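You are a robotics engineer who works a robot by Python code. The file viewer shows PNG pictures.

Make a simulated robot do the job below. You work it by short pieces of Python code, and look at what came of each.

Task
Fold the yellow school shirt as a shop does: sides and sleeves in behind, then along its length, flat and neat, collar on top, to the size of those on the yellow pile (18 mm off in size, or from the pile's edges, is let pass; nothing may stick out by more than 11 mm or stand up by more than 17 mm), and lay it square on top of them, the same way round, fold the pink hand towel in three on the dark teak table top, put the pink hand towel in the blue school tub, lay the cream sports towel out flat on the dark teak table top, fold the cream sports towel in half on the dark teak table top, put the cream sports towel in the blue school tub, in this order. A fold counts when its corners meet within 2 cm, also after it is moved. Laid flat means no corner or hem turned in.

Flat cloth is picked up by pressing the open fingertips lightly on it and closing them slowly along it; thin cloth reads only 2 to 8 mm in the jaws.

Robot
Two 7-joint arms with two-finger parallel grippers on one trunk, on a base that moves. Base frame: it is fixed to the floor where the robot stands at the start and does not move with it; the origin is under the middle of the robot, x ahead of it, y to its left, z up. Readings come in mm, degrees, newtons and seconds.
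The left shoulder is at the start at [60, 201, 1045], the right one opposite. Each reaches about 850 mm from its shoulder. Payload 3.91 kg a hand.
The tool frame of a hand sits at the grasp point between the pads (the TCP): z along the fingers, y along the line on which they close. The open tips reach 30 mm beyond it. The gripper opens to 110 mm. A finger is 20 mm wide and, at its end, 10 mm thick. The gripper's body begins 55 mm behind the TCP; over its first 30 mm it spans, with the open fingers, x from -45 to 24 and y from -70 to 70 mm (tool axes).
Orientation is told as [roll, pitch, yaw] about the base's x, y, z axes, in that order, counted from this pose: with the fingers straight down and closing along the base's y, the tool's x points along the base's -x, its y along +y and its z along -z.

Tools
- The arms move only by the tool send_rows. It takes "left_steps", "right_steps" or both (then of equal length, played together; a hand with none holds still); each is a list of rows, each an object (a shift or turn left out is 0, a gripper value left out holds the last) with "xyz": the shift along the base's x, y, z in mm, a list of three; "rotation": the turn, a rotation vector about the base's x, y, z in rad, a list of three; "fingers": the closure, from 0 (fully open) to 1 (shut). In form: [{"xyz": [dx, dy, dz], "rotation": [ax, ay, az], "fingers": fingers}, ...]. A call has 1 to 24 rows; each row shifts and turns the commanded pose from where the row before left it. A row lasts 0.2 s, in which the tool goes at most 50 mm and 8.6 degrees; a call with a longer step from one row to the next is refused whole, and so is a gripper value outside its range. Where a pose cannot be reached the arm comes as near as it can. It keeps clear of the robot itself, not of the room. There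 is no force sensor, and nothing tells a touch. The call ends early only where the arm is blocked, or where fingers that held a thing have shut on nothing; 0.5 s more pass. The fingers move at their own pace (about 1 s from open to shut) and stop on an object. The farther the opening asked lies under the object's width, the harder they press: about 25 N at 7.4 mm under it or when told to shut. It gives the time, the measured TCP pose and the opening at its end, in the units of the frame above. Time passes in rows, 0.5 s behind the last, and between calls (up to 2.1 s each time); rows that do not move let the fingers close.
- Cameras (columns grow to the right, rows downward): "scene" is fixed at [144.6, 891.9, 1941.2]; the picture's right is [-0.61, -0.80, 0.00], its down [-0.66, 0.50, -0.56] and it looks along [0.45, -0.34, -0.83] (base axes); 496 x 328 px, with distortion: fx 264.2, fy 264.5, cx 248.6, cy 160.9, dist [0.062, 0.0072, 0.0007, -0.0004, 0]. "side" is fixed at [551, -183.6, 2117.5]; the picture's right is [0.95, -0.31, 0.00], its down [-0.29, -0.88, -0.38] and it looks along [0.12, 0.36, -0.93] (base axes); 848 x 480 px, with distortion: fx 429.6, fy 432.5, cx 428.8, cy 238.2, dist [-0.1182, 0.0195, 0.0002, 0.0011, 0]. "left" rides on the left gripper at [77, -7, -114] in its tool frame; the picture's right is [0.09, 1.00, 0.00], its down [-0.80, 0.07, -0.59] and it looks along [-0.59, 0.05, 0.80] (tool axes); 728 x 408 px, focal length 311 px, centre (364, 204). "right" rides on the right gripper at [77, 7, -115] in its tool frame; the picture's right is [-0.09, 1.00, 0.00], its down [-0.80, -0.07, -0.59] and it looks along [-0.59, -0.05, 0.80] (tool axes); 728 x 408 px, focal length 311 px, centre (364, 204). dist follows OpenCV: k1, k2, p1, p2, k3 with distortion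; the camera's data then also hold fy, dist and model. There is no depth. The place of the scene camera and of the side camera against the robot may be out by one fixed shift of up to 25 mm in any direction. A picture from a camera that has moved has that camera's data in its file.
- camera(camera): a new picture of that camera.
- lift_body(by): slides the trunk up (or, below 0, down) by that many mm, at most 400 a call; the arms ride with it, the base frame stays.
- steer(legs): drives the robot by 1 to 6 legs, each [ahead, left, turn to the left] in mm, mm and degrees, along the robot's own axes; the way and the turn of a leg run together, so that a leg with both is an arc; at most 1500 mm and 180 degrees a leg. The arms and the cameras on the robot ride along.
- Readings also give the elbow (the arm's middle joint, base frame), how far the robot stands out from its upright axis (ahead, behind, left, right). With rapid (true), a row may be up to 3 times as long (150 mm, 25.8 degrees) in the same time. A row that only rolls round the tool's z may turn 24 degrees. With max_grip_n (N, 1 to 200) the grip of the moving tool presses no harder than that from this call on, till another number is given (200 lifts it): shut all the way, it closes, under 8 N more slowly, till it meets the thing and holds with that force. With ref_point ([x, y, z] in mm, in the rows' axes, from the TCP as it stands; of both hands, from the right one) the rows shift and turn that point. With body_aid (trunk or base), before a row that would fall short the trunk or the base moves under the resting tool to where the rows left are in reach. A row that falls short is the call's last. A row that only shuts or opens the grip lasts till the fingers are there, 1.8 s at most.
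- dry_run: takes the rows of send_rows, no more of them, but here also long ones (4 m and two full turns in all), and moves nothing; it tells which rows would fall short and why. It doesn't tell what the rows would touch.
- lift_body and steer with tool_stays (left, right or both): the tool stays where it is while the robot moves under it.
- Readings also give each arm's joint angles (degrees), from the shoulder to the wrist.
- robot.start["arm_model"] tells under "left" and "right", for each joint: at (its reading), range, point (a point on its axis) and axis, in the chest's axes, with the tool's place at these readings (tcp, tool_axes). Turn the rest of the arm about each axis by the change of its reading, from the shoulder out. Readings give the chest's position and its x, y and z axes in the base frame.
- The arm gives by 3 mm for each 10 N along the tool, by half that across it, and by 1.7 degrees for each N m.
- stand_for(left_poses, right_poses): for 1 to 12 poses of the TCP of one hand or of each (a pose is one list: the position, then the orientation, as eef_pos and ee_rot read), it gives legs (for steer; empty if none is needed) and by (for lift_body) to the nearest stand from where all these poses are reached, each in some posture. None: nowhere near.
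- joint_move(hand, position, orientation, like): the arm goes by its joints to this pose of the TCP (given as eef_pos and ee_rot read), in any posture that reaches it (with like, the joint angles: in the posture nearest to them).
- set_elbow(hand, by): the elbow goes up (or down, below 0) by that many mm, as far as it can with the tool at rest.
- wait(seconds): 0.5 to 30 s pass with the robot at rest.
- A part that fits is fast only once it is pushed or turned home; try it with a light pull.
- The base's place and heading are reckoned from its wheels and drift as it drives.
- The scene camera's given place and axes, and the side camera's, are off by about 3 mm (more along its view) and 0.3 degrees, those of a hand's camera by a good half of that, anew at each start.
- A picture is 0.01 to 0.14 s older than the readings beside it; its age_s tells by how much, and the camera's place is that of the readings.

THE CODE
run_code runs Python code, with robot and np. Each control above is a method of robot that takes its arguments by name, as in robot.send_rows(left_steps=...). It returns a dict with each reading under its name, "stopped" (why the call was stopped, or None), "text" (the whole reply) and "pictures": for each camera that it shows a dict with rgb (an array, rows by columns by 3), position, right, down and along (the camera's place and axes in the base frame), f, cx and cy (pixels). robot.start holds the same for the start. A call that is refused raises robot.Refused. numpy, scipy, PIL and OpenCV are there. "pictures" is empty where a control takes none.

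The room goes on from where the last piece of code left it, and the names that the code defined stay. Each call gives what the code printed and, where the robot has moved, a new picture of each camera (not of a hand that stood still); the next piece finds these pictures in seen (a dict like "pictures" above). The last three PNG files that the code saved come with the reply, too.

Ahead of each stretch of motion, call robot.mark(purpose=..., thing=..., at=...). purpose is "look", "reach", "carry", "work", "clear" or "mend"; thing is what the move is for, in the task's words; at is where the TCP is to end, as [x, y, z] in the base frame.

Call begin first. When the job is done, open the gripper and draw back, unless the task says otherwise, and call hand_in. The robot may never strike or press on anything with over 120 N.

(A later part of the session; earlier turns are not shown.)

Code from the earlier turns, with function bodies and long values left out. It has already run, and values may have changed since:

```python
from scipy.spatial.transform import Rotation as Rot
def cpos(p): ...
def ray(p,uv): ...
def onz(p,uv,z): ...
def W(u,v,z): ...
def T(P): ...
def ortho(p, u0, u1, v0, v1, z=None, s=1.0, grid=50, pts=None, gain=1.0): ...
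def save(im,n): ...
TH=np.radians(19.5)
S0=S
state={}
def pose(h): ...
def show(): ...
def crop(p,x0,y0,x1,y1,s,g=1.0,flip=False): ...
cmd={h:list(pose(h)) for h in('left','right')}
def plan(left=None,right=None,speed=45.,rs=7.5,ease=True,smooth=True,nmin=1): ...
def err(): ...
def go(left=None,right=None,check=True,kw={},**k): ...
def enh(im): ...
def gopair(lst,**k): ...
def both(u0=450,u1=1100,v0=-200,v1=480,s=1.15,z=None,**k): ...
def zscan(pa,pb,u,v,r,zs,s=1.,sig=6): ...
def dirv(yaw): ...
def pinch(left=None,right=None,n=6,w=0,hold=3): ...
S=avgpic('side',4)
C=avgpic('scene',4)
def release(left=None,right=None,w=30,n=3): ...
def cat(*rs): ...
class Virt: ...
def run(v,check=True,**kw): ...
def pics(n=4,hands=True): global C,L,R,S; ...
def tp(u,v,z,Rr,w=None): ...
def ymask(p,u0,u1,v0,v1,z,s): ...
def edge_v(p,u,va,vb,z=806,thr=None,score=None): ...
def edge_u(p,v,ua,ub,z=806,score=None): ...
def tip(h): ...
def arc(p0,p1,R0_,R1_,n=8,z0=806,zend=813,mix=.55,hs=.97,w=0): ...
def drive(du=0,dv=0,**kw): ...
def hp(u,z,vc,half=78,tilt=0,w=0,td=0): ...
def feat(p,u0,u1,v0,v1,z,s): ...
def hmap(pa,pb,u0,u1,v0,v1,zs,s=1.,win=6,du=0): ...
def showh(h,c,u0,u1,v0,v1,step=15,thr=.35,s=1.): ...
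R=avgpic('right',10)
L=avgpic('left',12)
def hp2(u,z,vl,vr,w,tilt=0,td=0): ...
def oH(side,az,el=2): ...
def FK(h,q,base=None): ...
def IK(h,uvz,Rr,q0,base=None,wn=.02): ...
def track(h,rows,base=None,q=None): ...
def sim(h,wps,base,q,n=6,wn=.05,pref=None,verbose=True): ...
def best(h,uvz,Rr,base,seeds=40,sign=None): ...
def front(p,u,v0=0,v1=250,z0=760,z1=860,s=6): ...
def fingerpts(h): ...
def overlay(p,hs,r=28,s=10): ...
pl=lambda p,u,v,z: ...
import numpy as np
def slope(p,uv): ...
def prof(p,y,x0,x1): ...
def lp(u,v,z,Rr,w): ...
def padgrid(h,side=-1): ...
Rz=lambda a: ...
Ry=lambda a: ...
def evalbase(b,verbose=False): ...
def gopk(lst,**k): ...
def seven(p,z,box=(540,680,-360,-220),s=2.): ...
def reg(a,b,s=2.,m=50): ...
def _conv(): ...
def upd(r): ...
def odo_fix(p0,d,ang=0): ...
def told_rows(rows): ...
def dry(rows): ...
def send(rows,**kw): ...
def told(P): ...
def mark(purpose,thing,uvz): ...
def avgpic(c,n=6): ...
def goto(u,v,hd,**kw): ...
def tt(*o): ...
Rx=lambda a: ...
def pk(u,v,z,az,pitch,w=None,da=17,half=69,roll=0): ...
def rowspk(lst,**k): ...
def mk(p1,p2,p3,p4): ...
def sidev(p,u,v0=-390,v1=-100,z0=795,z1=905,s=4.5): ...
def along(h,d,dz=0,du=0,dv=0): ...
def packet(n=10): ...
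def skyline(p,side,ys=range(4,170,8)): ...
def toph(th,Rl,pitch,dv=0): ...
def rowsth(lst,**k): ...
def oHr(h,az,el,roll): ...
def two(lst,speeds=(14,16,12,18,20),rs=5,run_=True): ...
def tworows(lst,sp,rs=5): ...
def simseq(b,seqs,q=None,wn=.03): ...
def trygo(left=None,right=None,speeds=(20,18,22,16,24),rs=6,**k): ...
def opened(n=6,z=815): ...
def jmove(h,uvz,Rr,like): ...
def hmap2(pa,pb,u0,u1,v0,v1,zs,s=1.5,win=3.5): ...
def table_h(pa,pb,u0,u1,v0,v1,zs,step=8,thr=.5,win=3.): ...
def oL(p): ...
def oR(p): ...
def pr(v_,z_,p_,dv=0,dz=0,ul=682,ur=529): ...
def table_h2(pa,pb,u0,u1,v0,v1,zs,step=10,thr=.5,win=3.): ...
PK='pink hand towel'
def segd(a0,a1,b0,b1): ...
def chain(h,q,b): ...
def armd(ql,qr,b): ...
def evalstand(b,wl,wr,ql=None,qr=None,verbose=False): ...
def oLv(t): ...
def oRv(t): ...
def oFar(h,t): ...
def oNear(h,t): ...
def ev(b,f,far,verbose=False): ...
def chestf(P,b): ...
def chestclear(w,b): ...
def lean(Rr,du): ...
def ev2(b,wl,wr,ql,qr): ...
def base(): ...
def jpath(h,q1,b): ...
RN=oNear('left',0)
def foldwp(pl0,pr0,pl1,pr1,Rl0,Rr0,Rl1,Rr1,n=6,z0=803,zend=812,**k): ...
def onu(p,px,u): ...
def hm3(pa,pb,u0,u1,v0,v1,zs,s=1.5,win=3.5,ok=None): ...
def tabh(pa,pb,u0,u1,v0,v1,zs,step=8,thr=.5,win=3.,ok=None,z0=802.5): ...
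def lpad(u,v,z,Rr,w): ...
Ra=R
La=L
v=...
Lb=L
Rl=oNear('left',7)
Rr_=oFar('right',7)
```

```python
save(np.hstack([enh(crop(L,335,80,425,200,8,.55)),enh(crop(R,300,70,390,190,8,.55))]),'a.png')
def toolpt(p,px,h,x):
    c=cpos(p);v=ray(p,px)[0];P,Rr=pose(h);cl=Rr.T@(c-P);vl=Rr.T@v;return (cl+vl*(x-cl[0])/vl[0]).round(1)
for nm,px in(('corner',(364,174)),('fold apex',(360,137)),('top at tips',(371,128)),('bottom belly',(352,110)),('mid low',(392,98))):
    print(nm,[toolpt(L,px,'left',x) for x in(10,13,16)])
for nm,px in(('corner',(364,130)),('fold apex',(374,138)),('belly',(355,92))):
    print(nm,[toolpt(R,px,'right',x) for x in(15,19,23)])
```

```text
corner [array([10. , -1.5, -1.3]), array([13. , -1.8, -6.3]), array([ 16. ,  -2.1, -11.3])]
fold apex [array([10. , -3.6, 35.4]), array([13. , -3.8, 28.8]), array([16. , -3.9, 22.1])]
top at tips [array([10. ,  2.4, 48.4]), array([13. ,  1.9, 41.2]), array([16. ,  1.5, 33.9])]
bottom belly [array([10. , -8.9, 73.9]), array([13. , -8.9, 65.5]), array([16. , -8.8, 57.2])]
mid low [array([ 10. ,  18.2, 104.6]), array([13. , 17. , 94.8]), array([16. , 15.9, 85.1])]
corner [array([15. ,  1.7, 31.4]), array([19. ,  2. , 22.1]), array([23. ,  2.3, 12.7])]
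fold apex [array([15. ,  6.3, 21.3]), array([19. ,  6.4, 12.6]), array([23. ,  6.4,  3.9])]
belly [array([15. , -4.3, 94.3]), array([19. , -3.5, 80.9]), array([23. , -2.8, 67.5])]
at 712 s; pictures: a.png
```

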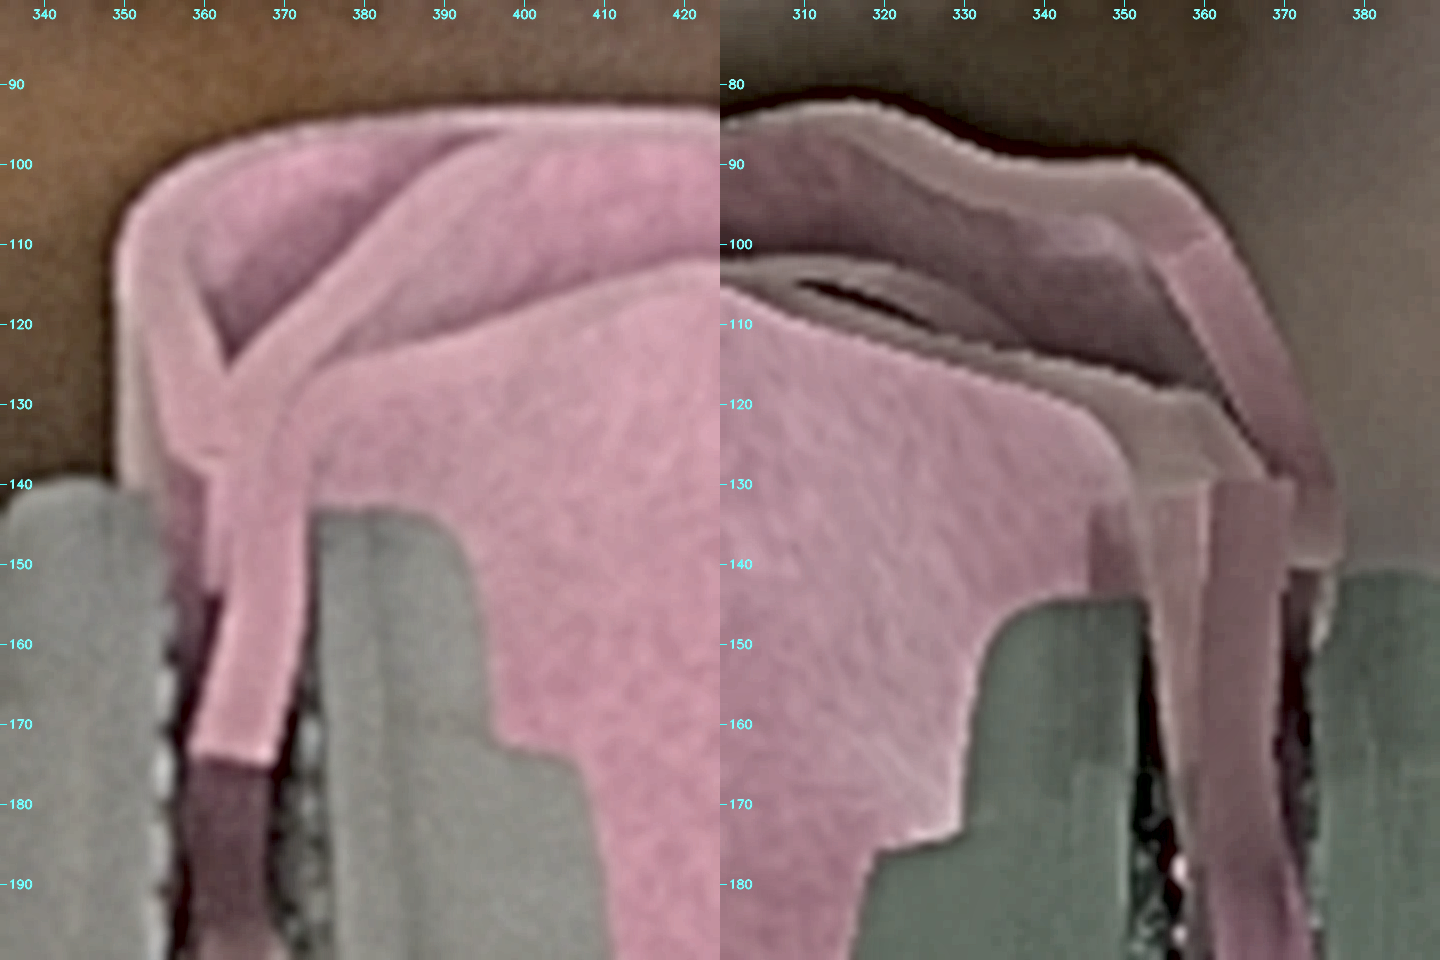

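```python
def pairp(cu,cv,z,az,sp,tilt,dl=0):
    """tips centre (cu,cv,z); fingers lean toward azimuth az by tilt; cameras on the outer sides; dl: left tip further ahead"""
    a=np.radians(az);ah=np.array([np.cos(a),np.sin(a)]);le=np.array([-np.sin(a),np.cos(a)]);c=np.array([cu,cv])
    pl=c+le*sp/2+ah*dl/2;pr_=c-le*sp/2-ah*dl/2
    return tp(pl[0],pl[1],z,oH('left',az,90-tilt),0),tp(pr_[0],pr_[1],z,oH('right',az,90-tilt),0)
w0=pairp(655,592,845,90,227,5);print(np.round(w0[0][0]),np.degrees(Rot.from_matrix(w0[0][1]@cmd['left'][1].T).magnitude()),np.degrees(Rot.from_matrix(w0[1][1]@cmd['right'][1].T).magnitude()))
wp=[pairp(655,630,885,90,227,3,-6),pairp(655,655,935,90,227,0,-4),pairp(620,655,1000,78,227,0),pairp(570,640,1040,62,227,0)]
mark('carry',PK,wp[-1][0][0])
ok=trygo(left=[w[0] for w in wp],right=[w[1] for w in wp],speeds=(20,18,22),rs=5);print(ok)
show();pics(5)
save(np.hstack([enh(crop(L,290,50,470,240,4,.55)),enh(crop(R,260,50,440,240,4,.55))]),'a.png')
```

```text
[542. 589. 875.] 0.0011442572302711566 0.0006048543190742088
True
left uvz [ 469.6  693.8 1070.7] fing [ 0. -0. -1.] close [ 0.47  0.88 -0.  ] w 7.4 q [ -8.  43.  17.  79. -32.  71. -55.] elb [ 205.  560. 1380.]
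right uvz [ 669.1  586.7 1070.4] fing [ 0. -0. -1.] close [-0.47 -0.88  0.  ] w 8.3 q [-30.  40. -29.  83.  -2.  63. -81.] elb [ 577.  321. 1417.]
base [299. 184.] 81.9 chest z 1136.9 t 716.1
at 717 s; pictures: scene, right, left, side, a.png
```

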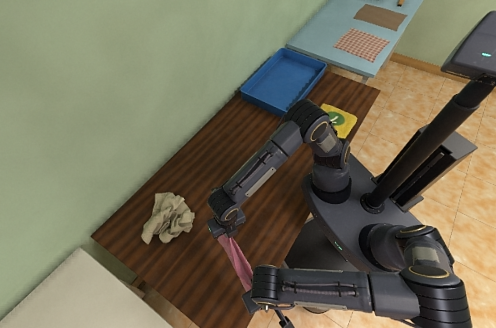

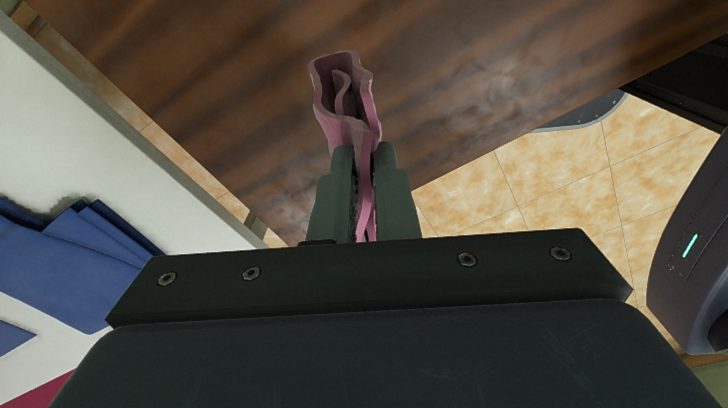

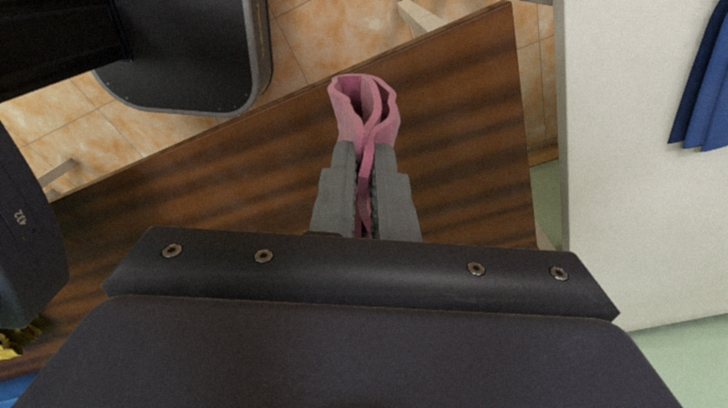

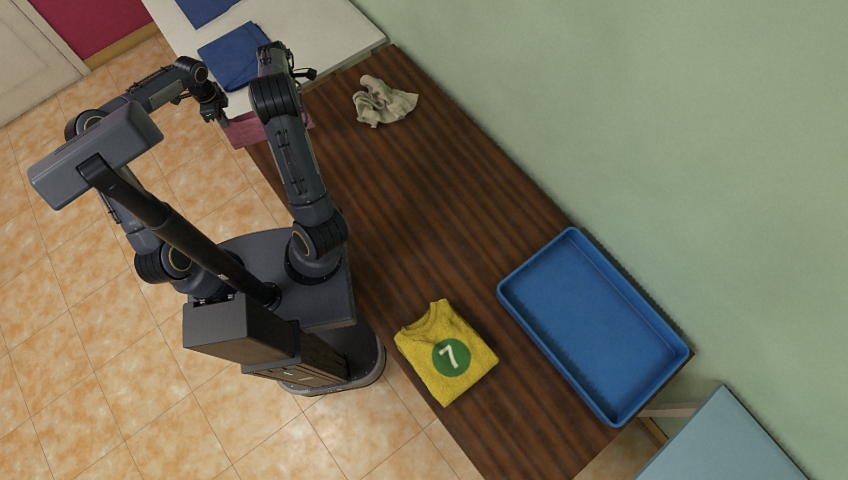

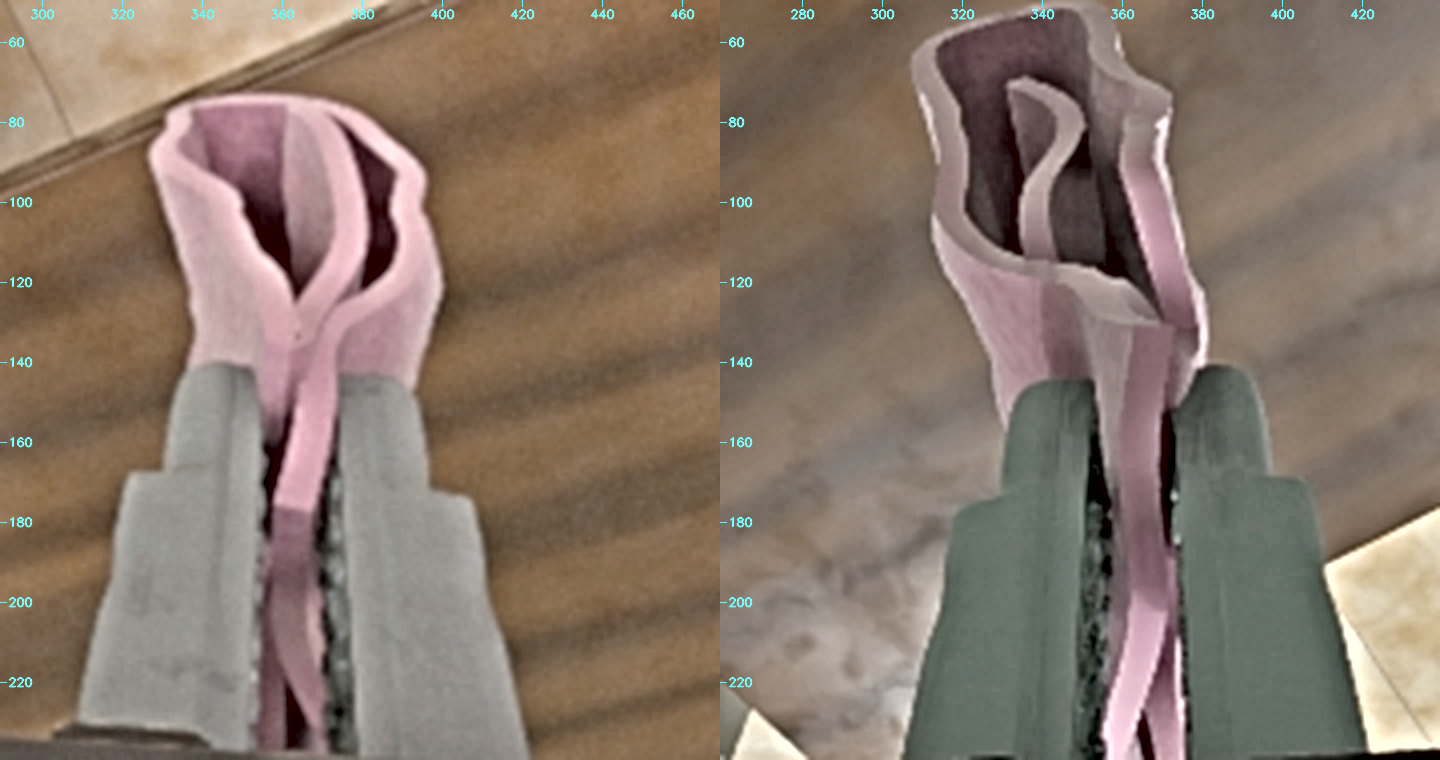

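```python
import inspect
pics(1)
print(base())
save(S['rgb'],'a.png'); save(C['rgb'],'b.png')
```

```text
(298.9362620395779, 184.24583291661295, 1135, 62.400000000000006)
at 717 s; pictures: a.png, b.png
```

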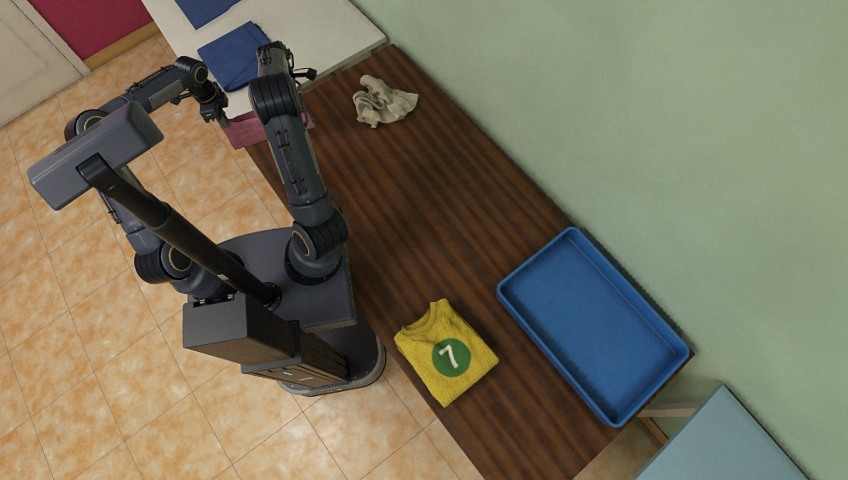

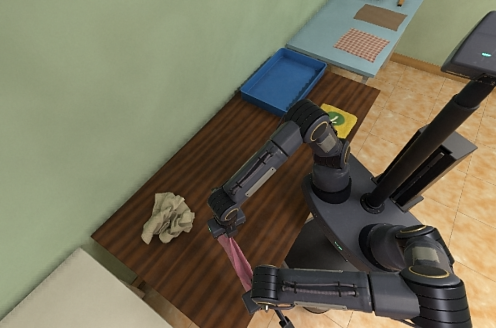

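```python
def gotos(wps,**kw):
    before={h:pose(h) for h in cmd}
    b=list(state['robot x, y, heading']);legs=[]
    for u,v,hd in wps:
        th=np.radians(hd+np.degrees(TH)-b[2])
        P=W(u,v,0);D=P-np.array([b[0],b[1],0])
        d=Rot.from_euler('z',-(np.radians(b[2])+th/2)).apply(D)/np.sinc(th/2/np.pi)
        legs.append([float(d[0]),float(d[1]),float(np.degrees(th))]);b=[P[0],P[1],hd+np.degrees(TH)]
    r=upd(robot.steer(legs=legs,**kw))
    for h in cmd:
        p,Rr=pose(h);Rb=Rr@before[h][1].T; cmd[h][0]=p+Rb@(cmd[h][0]-before[h][0]); cmd[h][1]=Rb@cmd[h][1]
    return r
mark('carry',PK,(925,-430,836))
r=gotos([(262,40,0),(292,-390,0)])
print(r.get('stopped'),base());show()
pics(1)
save(S['rgb'],'a.png');save(L['rgb'],'b.png');save(R['rgb'],'c.png')
```

```text
None (292.192087711091, -393.08322066775935, 1135, 0.5)
left uvz [ 821.  -309.4 1070.9] fing [-0.   -0.01 -1.  ] close [ 1. -0. -0.] w 7.3 q [ -8.  43.  17.  79. -32.  71. -55.] elb [ 578. -138. 1380.]
right uvz [ 819.2 -535.2 1070.6] fing [-0.   -0.01 -1.  ] close [-1.    0.01  0.  ] w 8.1 q [-30.  40. -29.  83.  -2.  63. -81.] elb [ 541. -578. 1417.]
base [ 292. -393.] 20.0 chest z 1136.9 t 722.5
at 723 s; pictures: scene, right, left, side, a.png, b.png, c.png
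```

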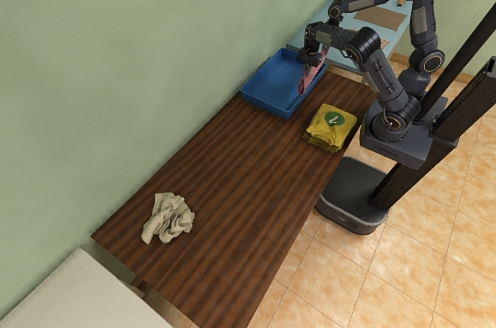

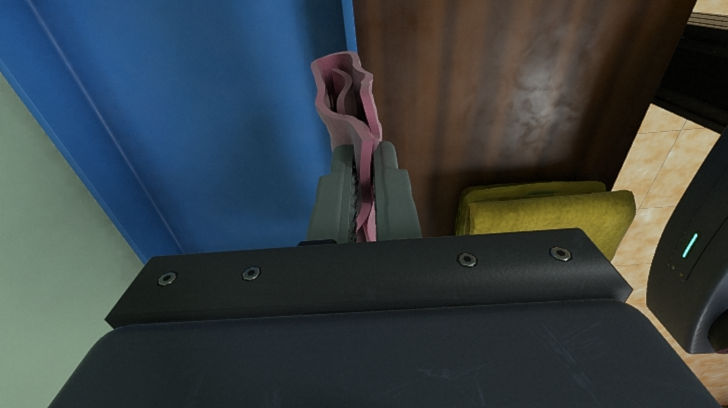

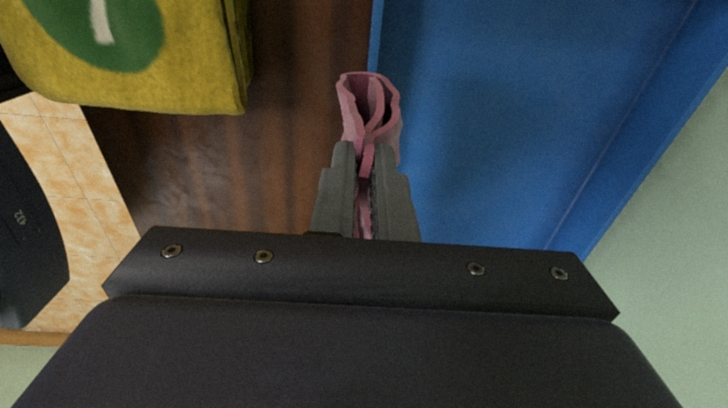

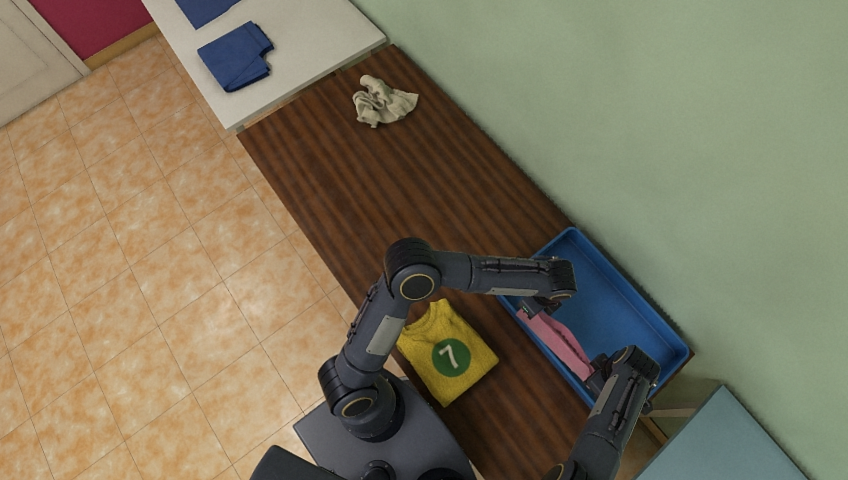

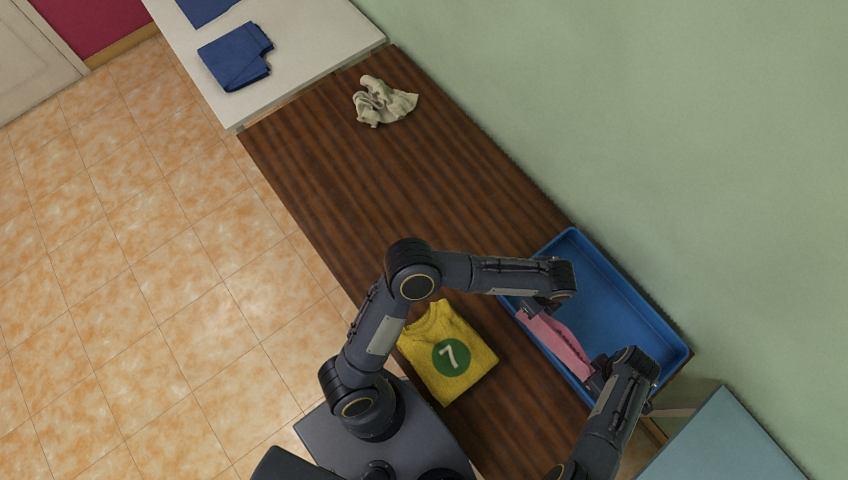

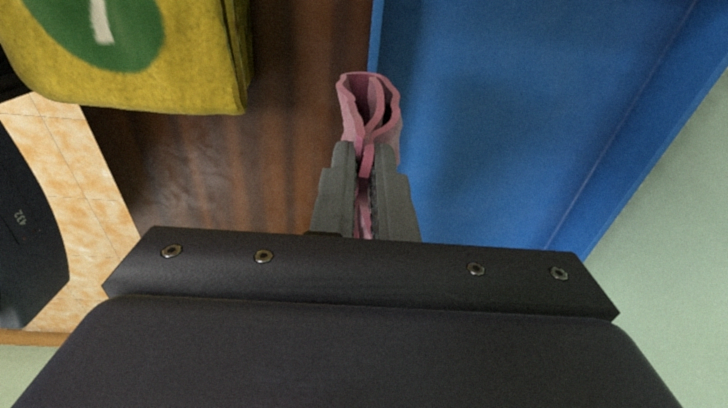

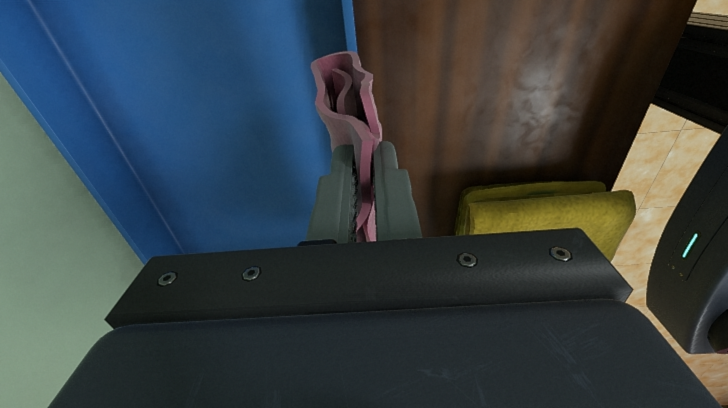

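```python
a=ortho(S0,780,1200,-760,-160,z=862,s=1.2);b=ortho(L,780,1200,-760,-160,z=862,s=1.2,gain=1.3);c=ortho(R,780,1200,-760,-160,z=862,s=1.2,gain=1.3)
save(np.hstack([a,b]),'a.png');save(np.hstack([a,c]),'b.png')
a=ortho(S,450,760,-420,-60,z=880,s=1.6);c=ortho(R,450,760,-420,-60,z=880,s=1.6,gain=1.3);b=ortho(L,450,760,-420,-60,z=880,s=1.6,gain=1.3)
save(np.hstack([a,c,b]),'c.png')
```

```text
at 723 s; pictures: a.png, b.png, c.png
```

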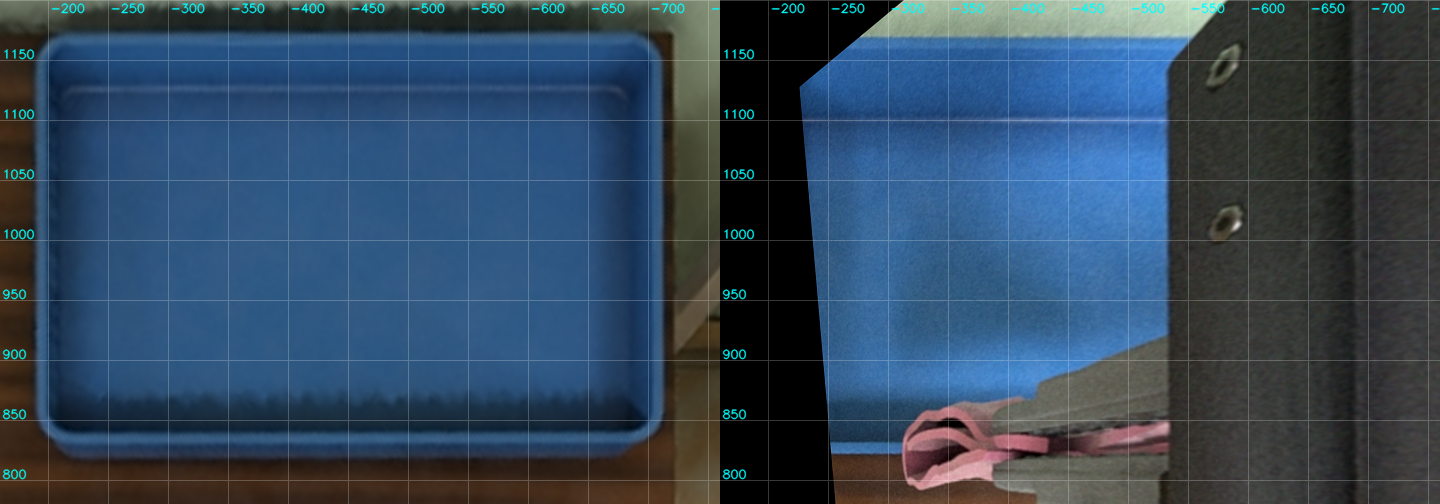

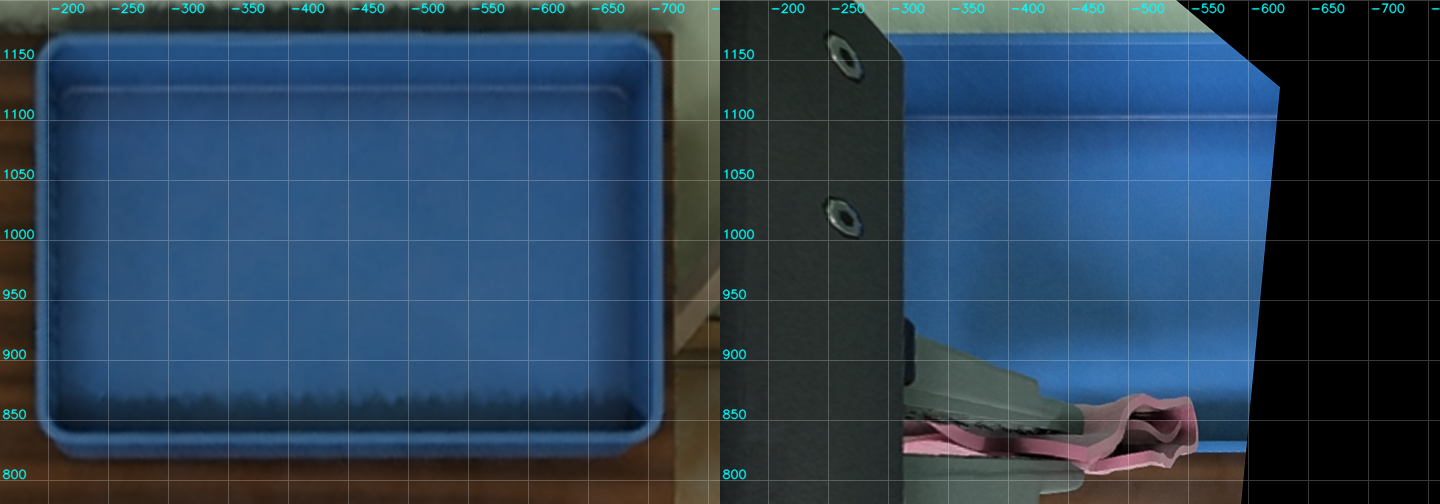

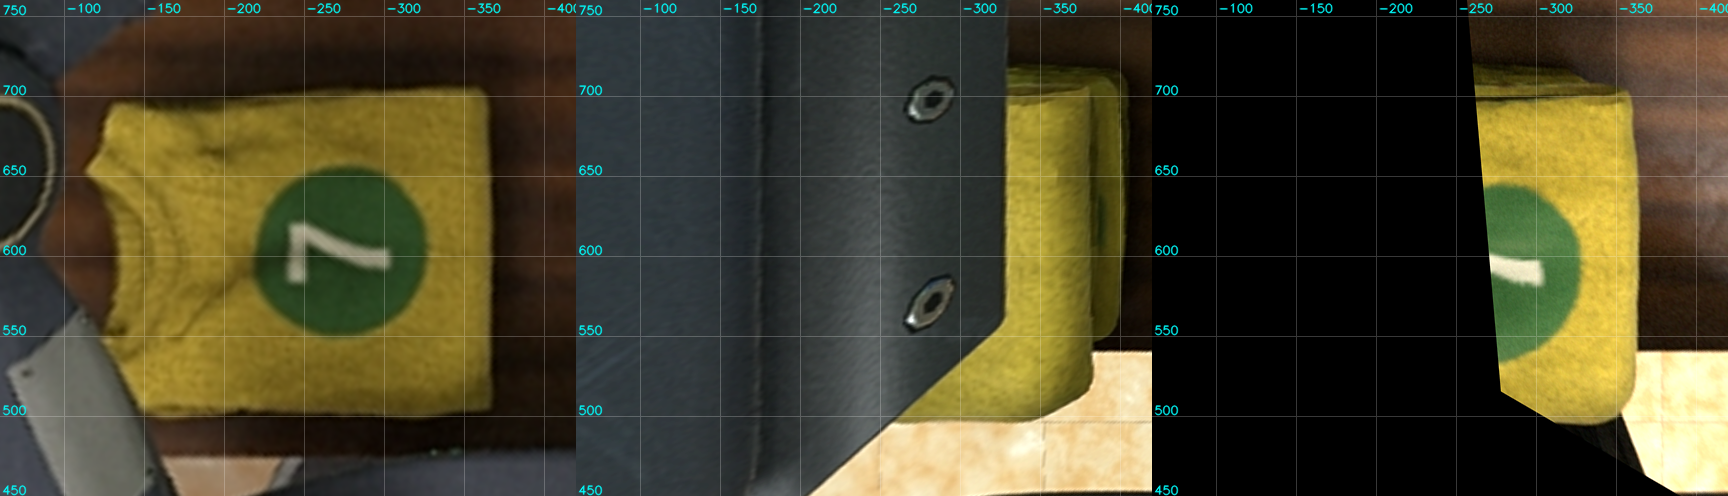

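```python
odo_fix((820,-420),(7,0),0)
print(base())
def pw(lst,cv=-542,sp=228,az=0):
    A=[pairp(u,(cv if len(r)==0 else r[0]),z,az,sp,t) for u,z,t,*r in lst]
    return [a[0] for a in A],[a[1] for a in A]
lst=[(940,1020,16,-490),(1040,975,33,-535),(1064,940,38),(1064,925,38),(1036,915,37),(1005,893,35),(978,860,32),(963,832,30),(957,815,29)]
l,r=pw(lst)
rows=plan(l,r,speed=48)
print(len(rows['left']));print(dry(rows)['text'])
```

```text
(299.19208771109106, -393.08322066775935, 1135, 0.5)
11
every row is in reach
at 723 s; pictures: scene, side
```

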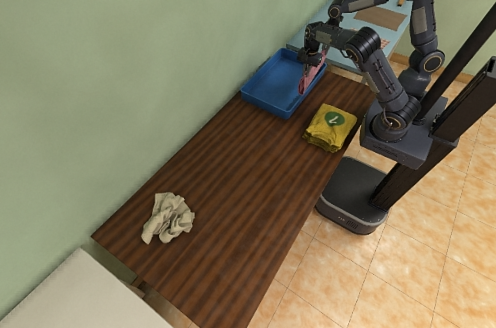

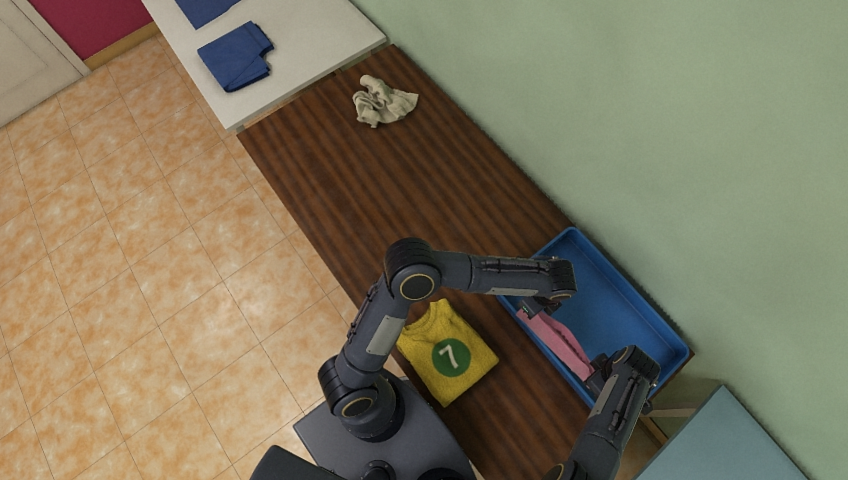

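```python
mark('carry',PK,(945,-428,841))
l,r=pw(lst[:3])
print(trygo(l,r,speeds=(28,26,30,24),rs=5));show()
pics(1)
save(crop(L,230,0,500,220,3),'a.png');save(crop(R,230,0,500,220,3),'b.png')
```

```text
True
left uvz [1046.1 -429.2  964.6] fing [ 0.61 -0.01 -0.79] close [ 0.79 -0.    0.61] w 7.2 q [-20.  78.   3.  42. -53.  39. -41.] elb [ 667. -276. 1241.]
right uvz [1044.3 -656.6  964.2] fing [ 0.61 -0.01 -0.79] close [-0.79  0.   -0.61] w 8.1 q [ -3.  60. -20.  62.   3.  19. -99.] elb [ 654. -635. 1298.]
base [ 299. -393.] 20.0 chest z 1136.1 t 726.5
at 727 s; pictures: scene, right, left, side, a.png, b.png
```

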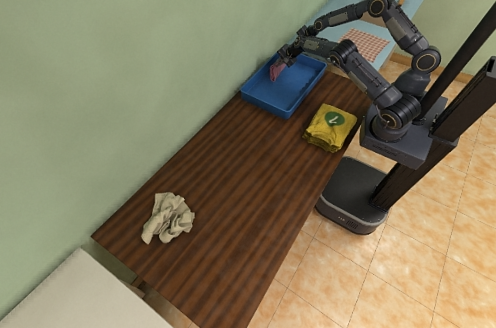

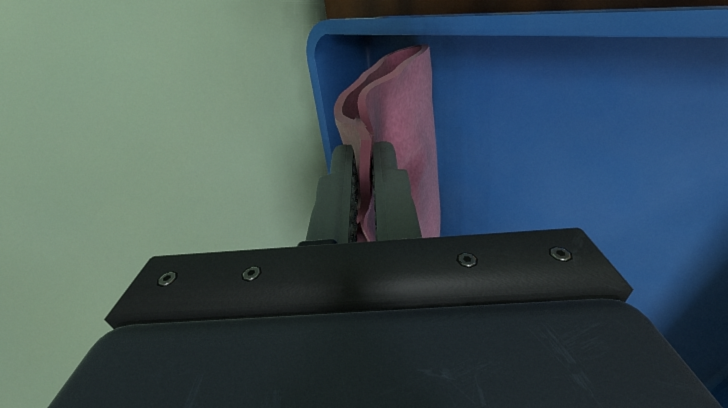

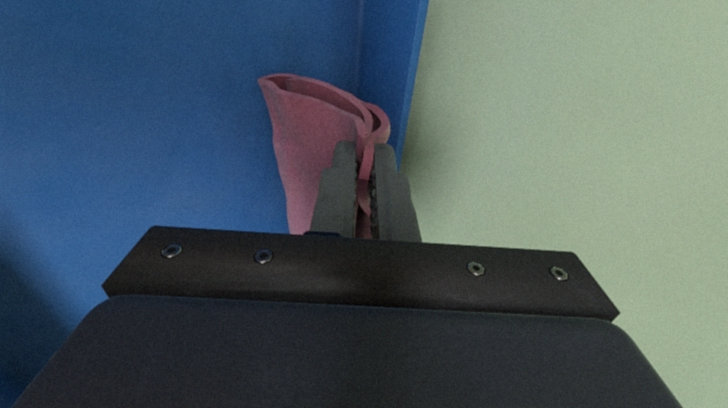

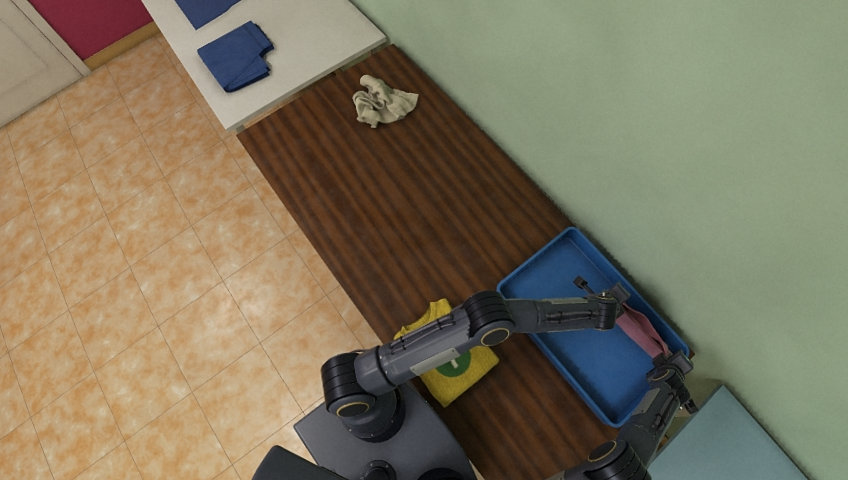

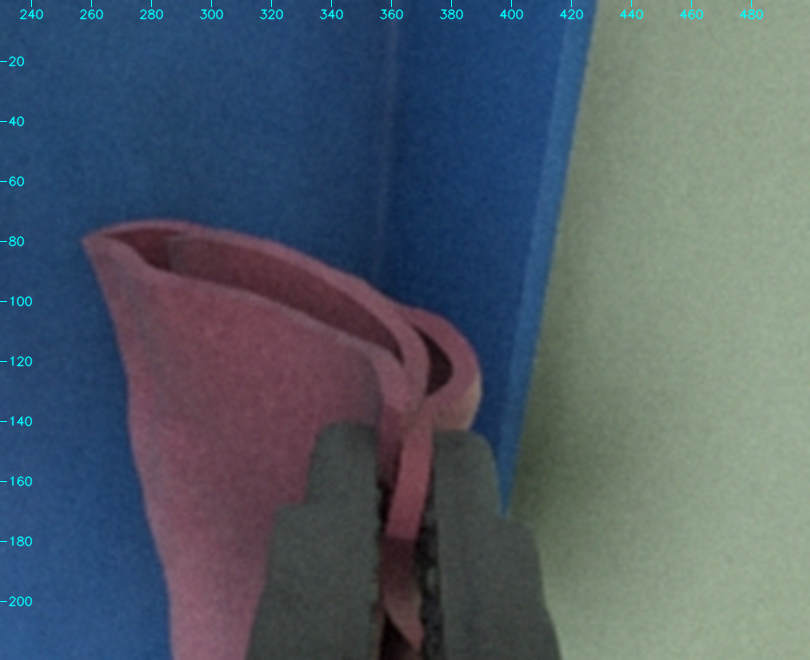

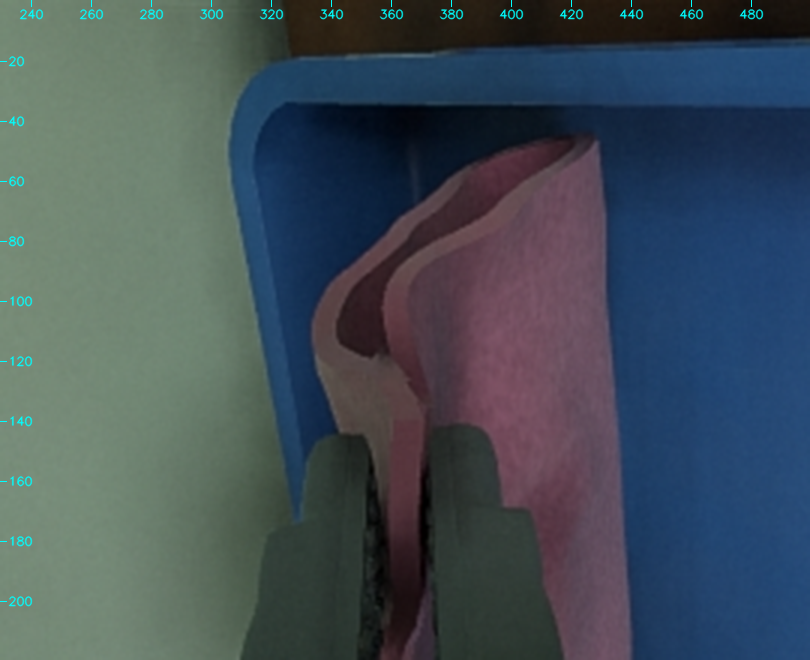

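```python
for z in (806,815,825):
    print(z,np.round(onz(R,(427,46),z)),np.round(onz(L,(258,80),z)))
print(np.round(onz(R,(420,35),862)),np.round(onz(R,(420,14),862)),np.round(onz(R,(307,60),862)))
save(crop(S,560,260,720,420,5),'a.png');save(crop(C,240,35,340,125,8),'b.png')
```

```text
806 [1265. -279.  806.] [1145.  -47.  806.]
815 [1261. -282.  815.] [1141.  -46.  815.]
825 [1256. -286.  825.] [1137.  -44.  825.]
[1247. -303.  862.] [1251. -313.  862.] [1340. -250.  862.]
at 727 s; pictures: a.png, b.png
```

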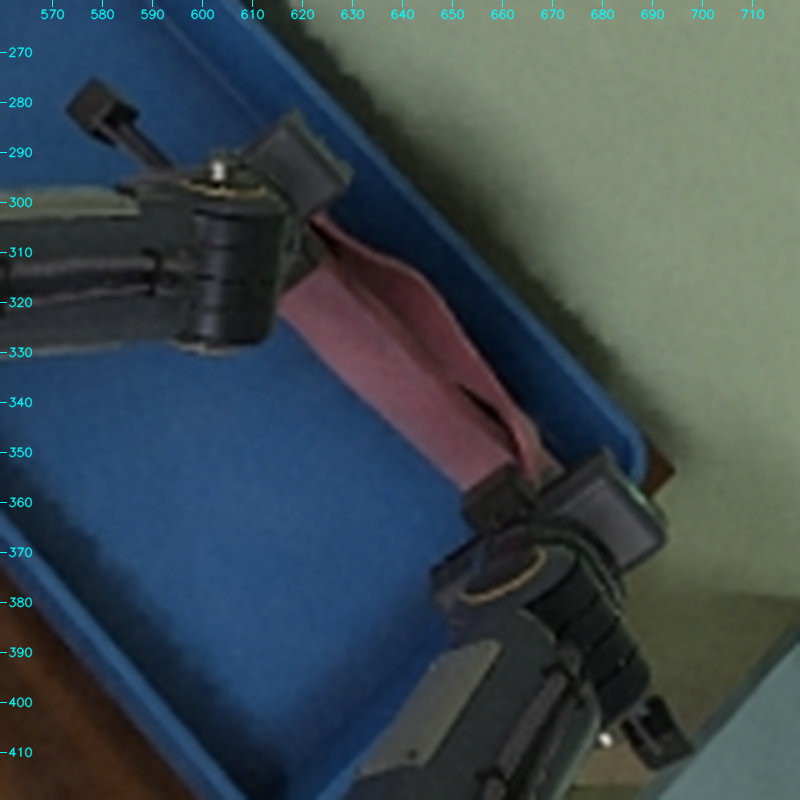

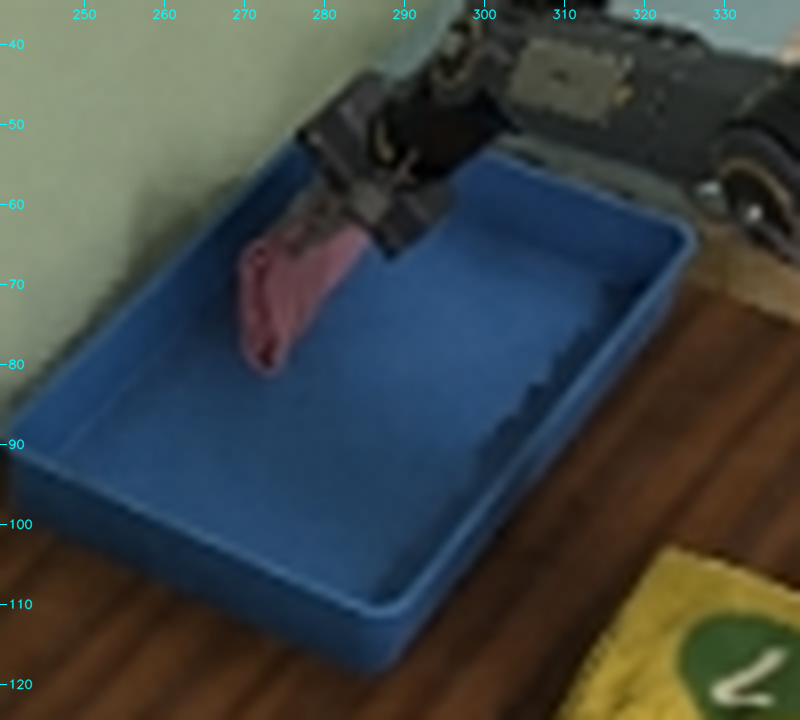

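```python
for z in (806,815,825):
    print(z,np.round(T(onz(R,(427,46),z))),np.round(T(onz(L,(258,80),z))))
print(np.round(T(onz(R,(420,35),862))),np.round(T(onz(R,(420,14),862))),np.round(T(onz(R,(307,60),862))))
print(tt((L,(258,80)),(C,(272.8,81))))
print(tt((L,(258,80)),(S,(615,318))))
```

```text
806 [1099. -685.  806.] [1064. -427.  806.]
815 [1094. -687.  815.] [1060. -424.  815.]
825 [1089. -689.  825.] [1057. -421.  825.]
[1074. -702.  862.] [1074. -713.  862.] [1180. -682.  862.]
(array([1056.2, -421.7,  823.8]), [0.8, 0.8])
(array([1178.6, -513.8,  561. ]), [22.2, 22.2])
at 727 s; pictures: none, as the robot has not moved
```

```python
lst2=[(1082,930,43,-537),(1080,921,43,-535),(1050,921,42,-535),(1012,907,38,-535),(978,875,33,-535),(960,838,29,-535),(954,818,28,-535)]
l,r=pw(lst2,sp=229)
print(trygo(l,r,speeds=(15,14,16,17),rs=4));show()
pics(1)
save(crop(L,230,0,560,260,3),'a.png');save(crop(R,170,0,500,260,3),'b.png');save(ortho(S,800,1200,-740,-300,z=815,s=2),'c.png')
```

```text
True
left uvz [ 940.  -422.6  846.3] fing [ 0.47 -0.01 -0.88] close [0.88 0.   0.47] w 7.2 q [-23.  78.  -4.  66. -59.  27. -21.] elb [ 663. -287. 1247.]
right uvz [ 938.2 -649.5  845.7] fing [ 0.47 -0.   -0.88] close [-0.88 -0.   -0.47] w 7.5 q [ -1.  63. -19.  81.   0.   7. -98.] elb [ 661. -641. 1284.]
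base [ 299. -393.] 20.0 chest z 1137.2 t 730.0
at 730 s; pictures: scene, right, left, side, a.png, b.png, c.png
```

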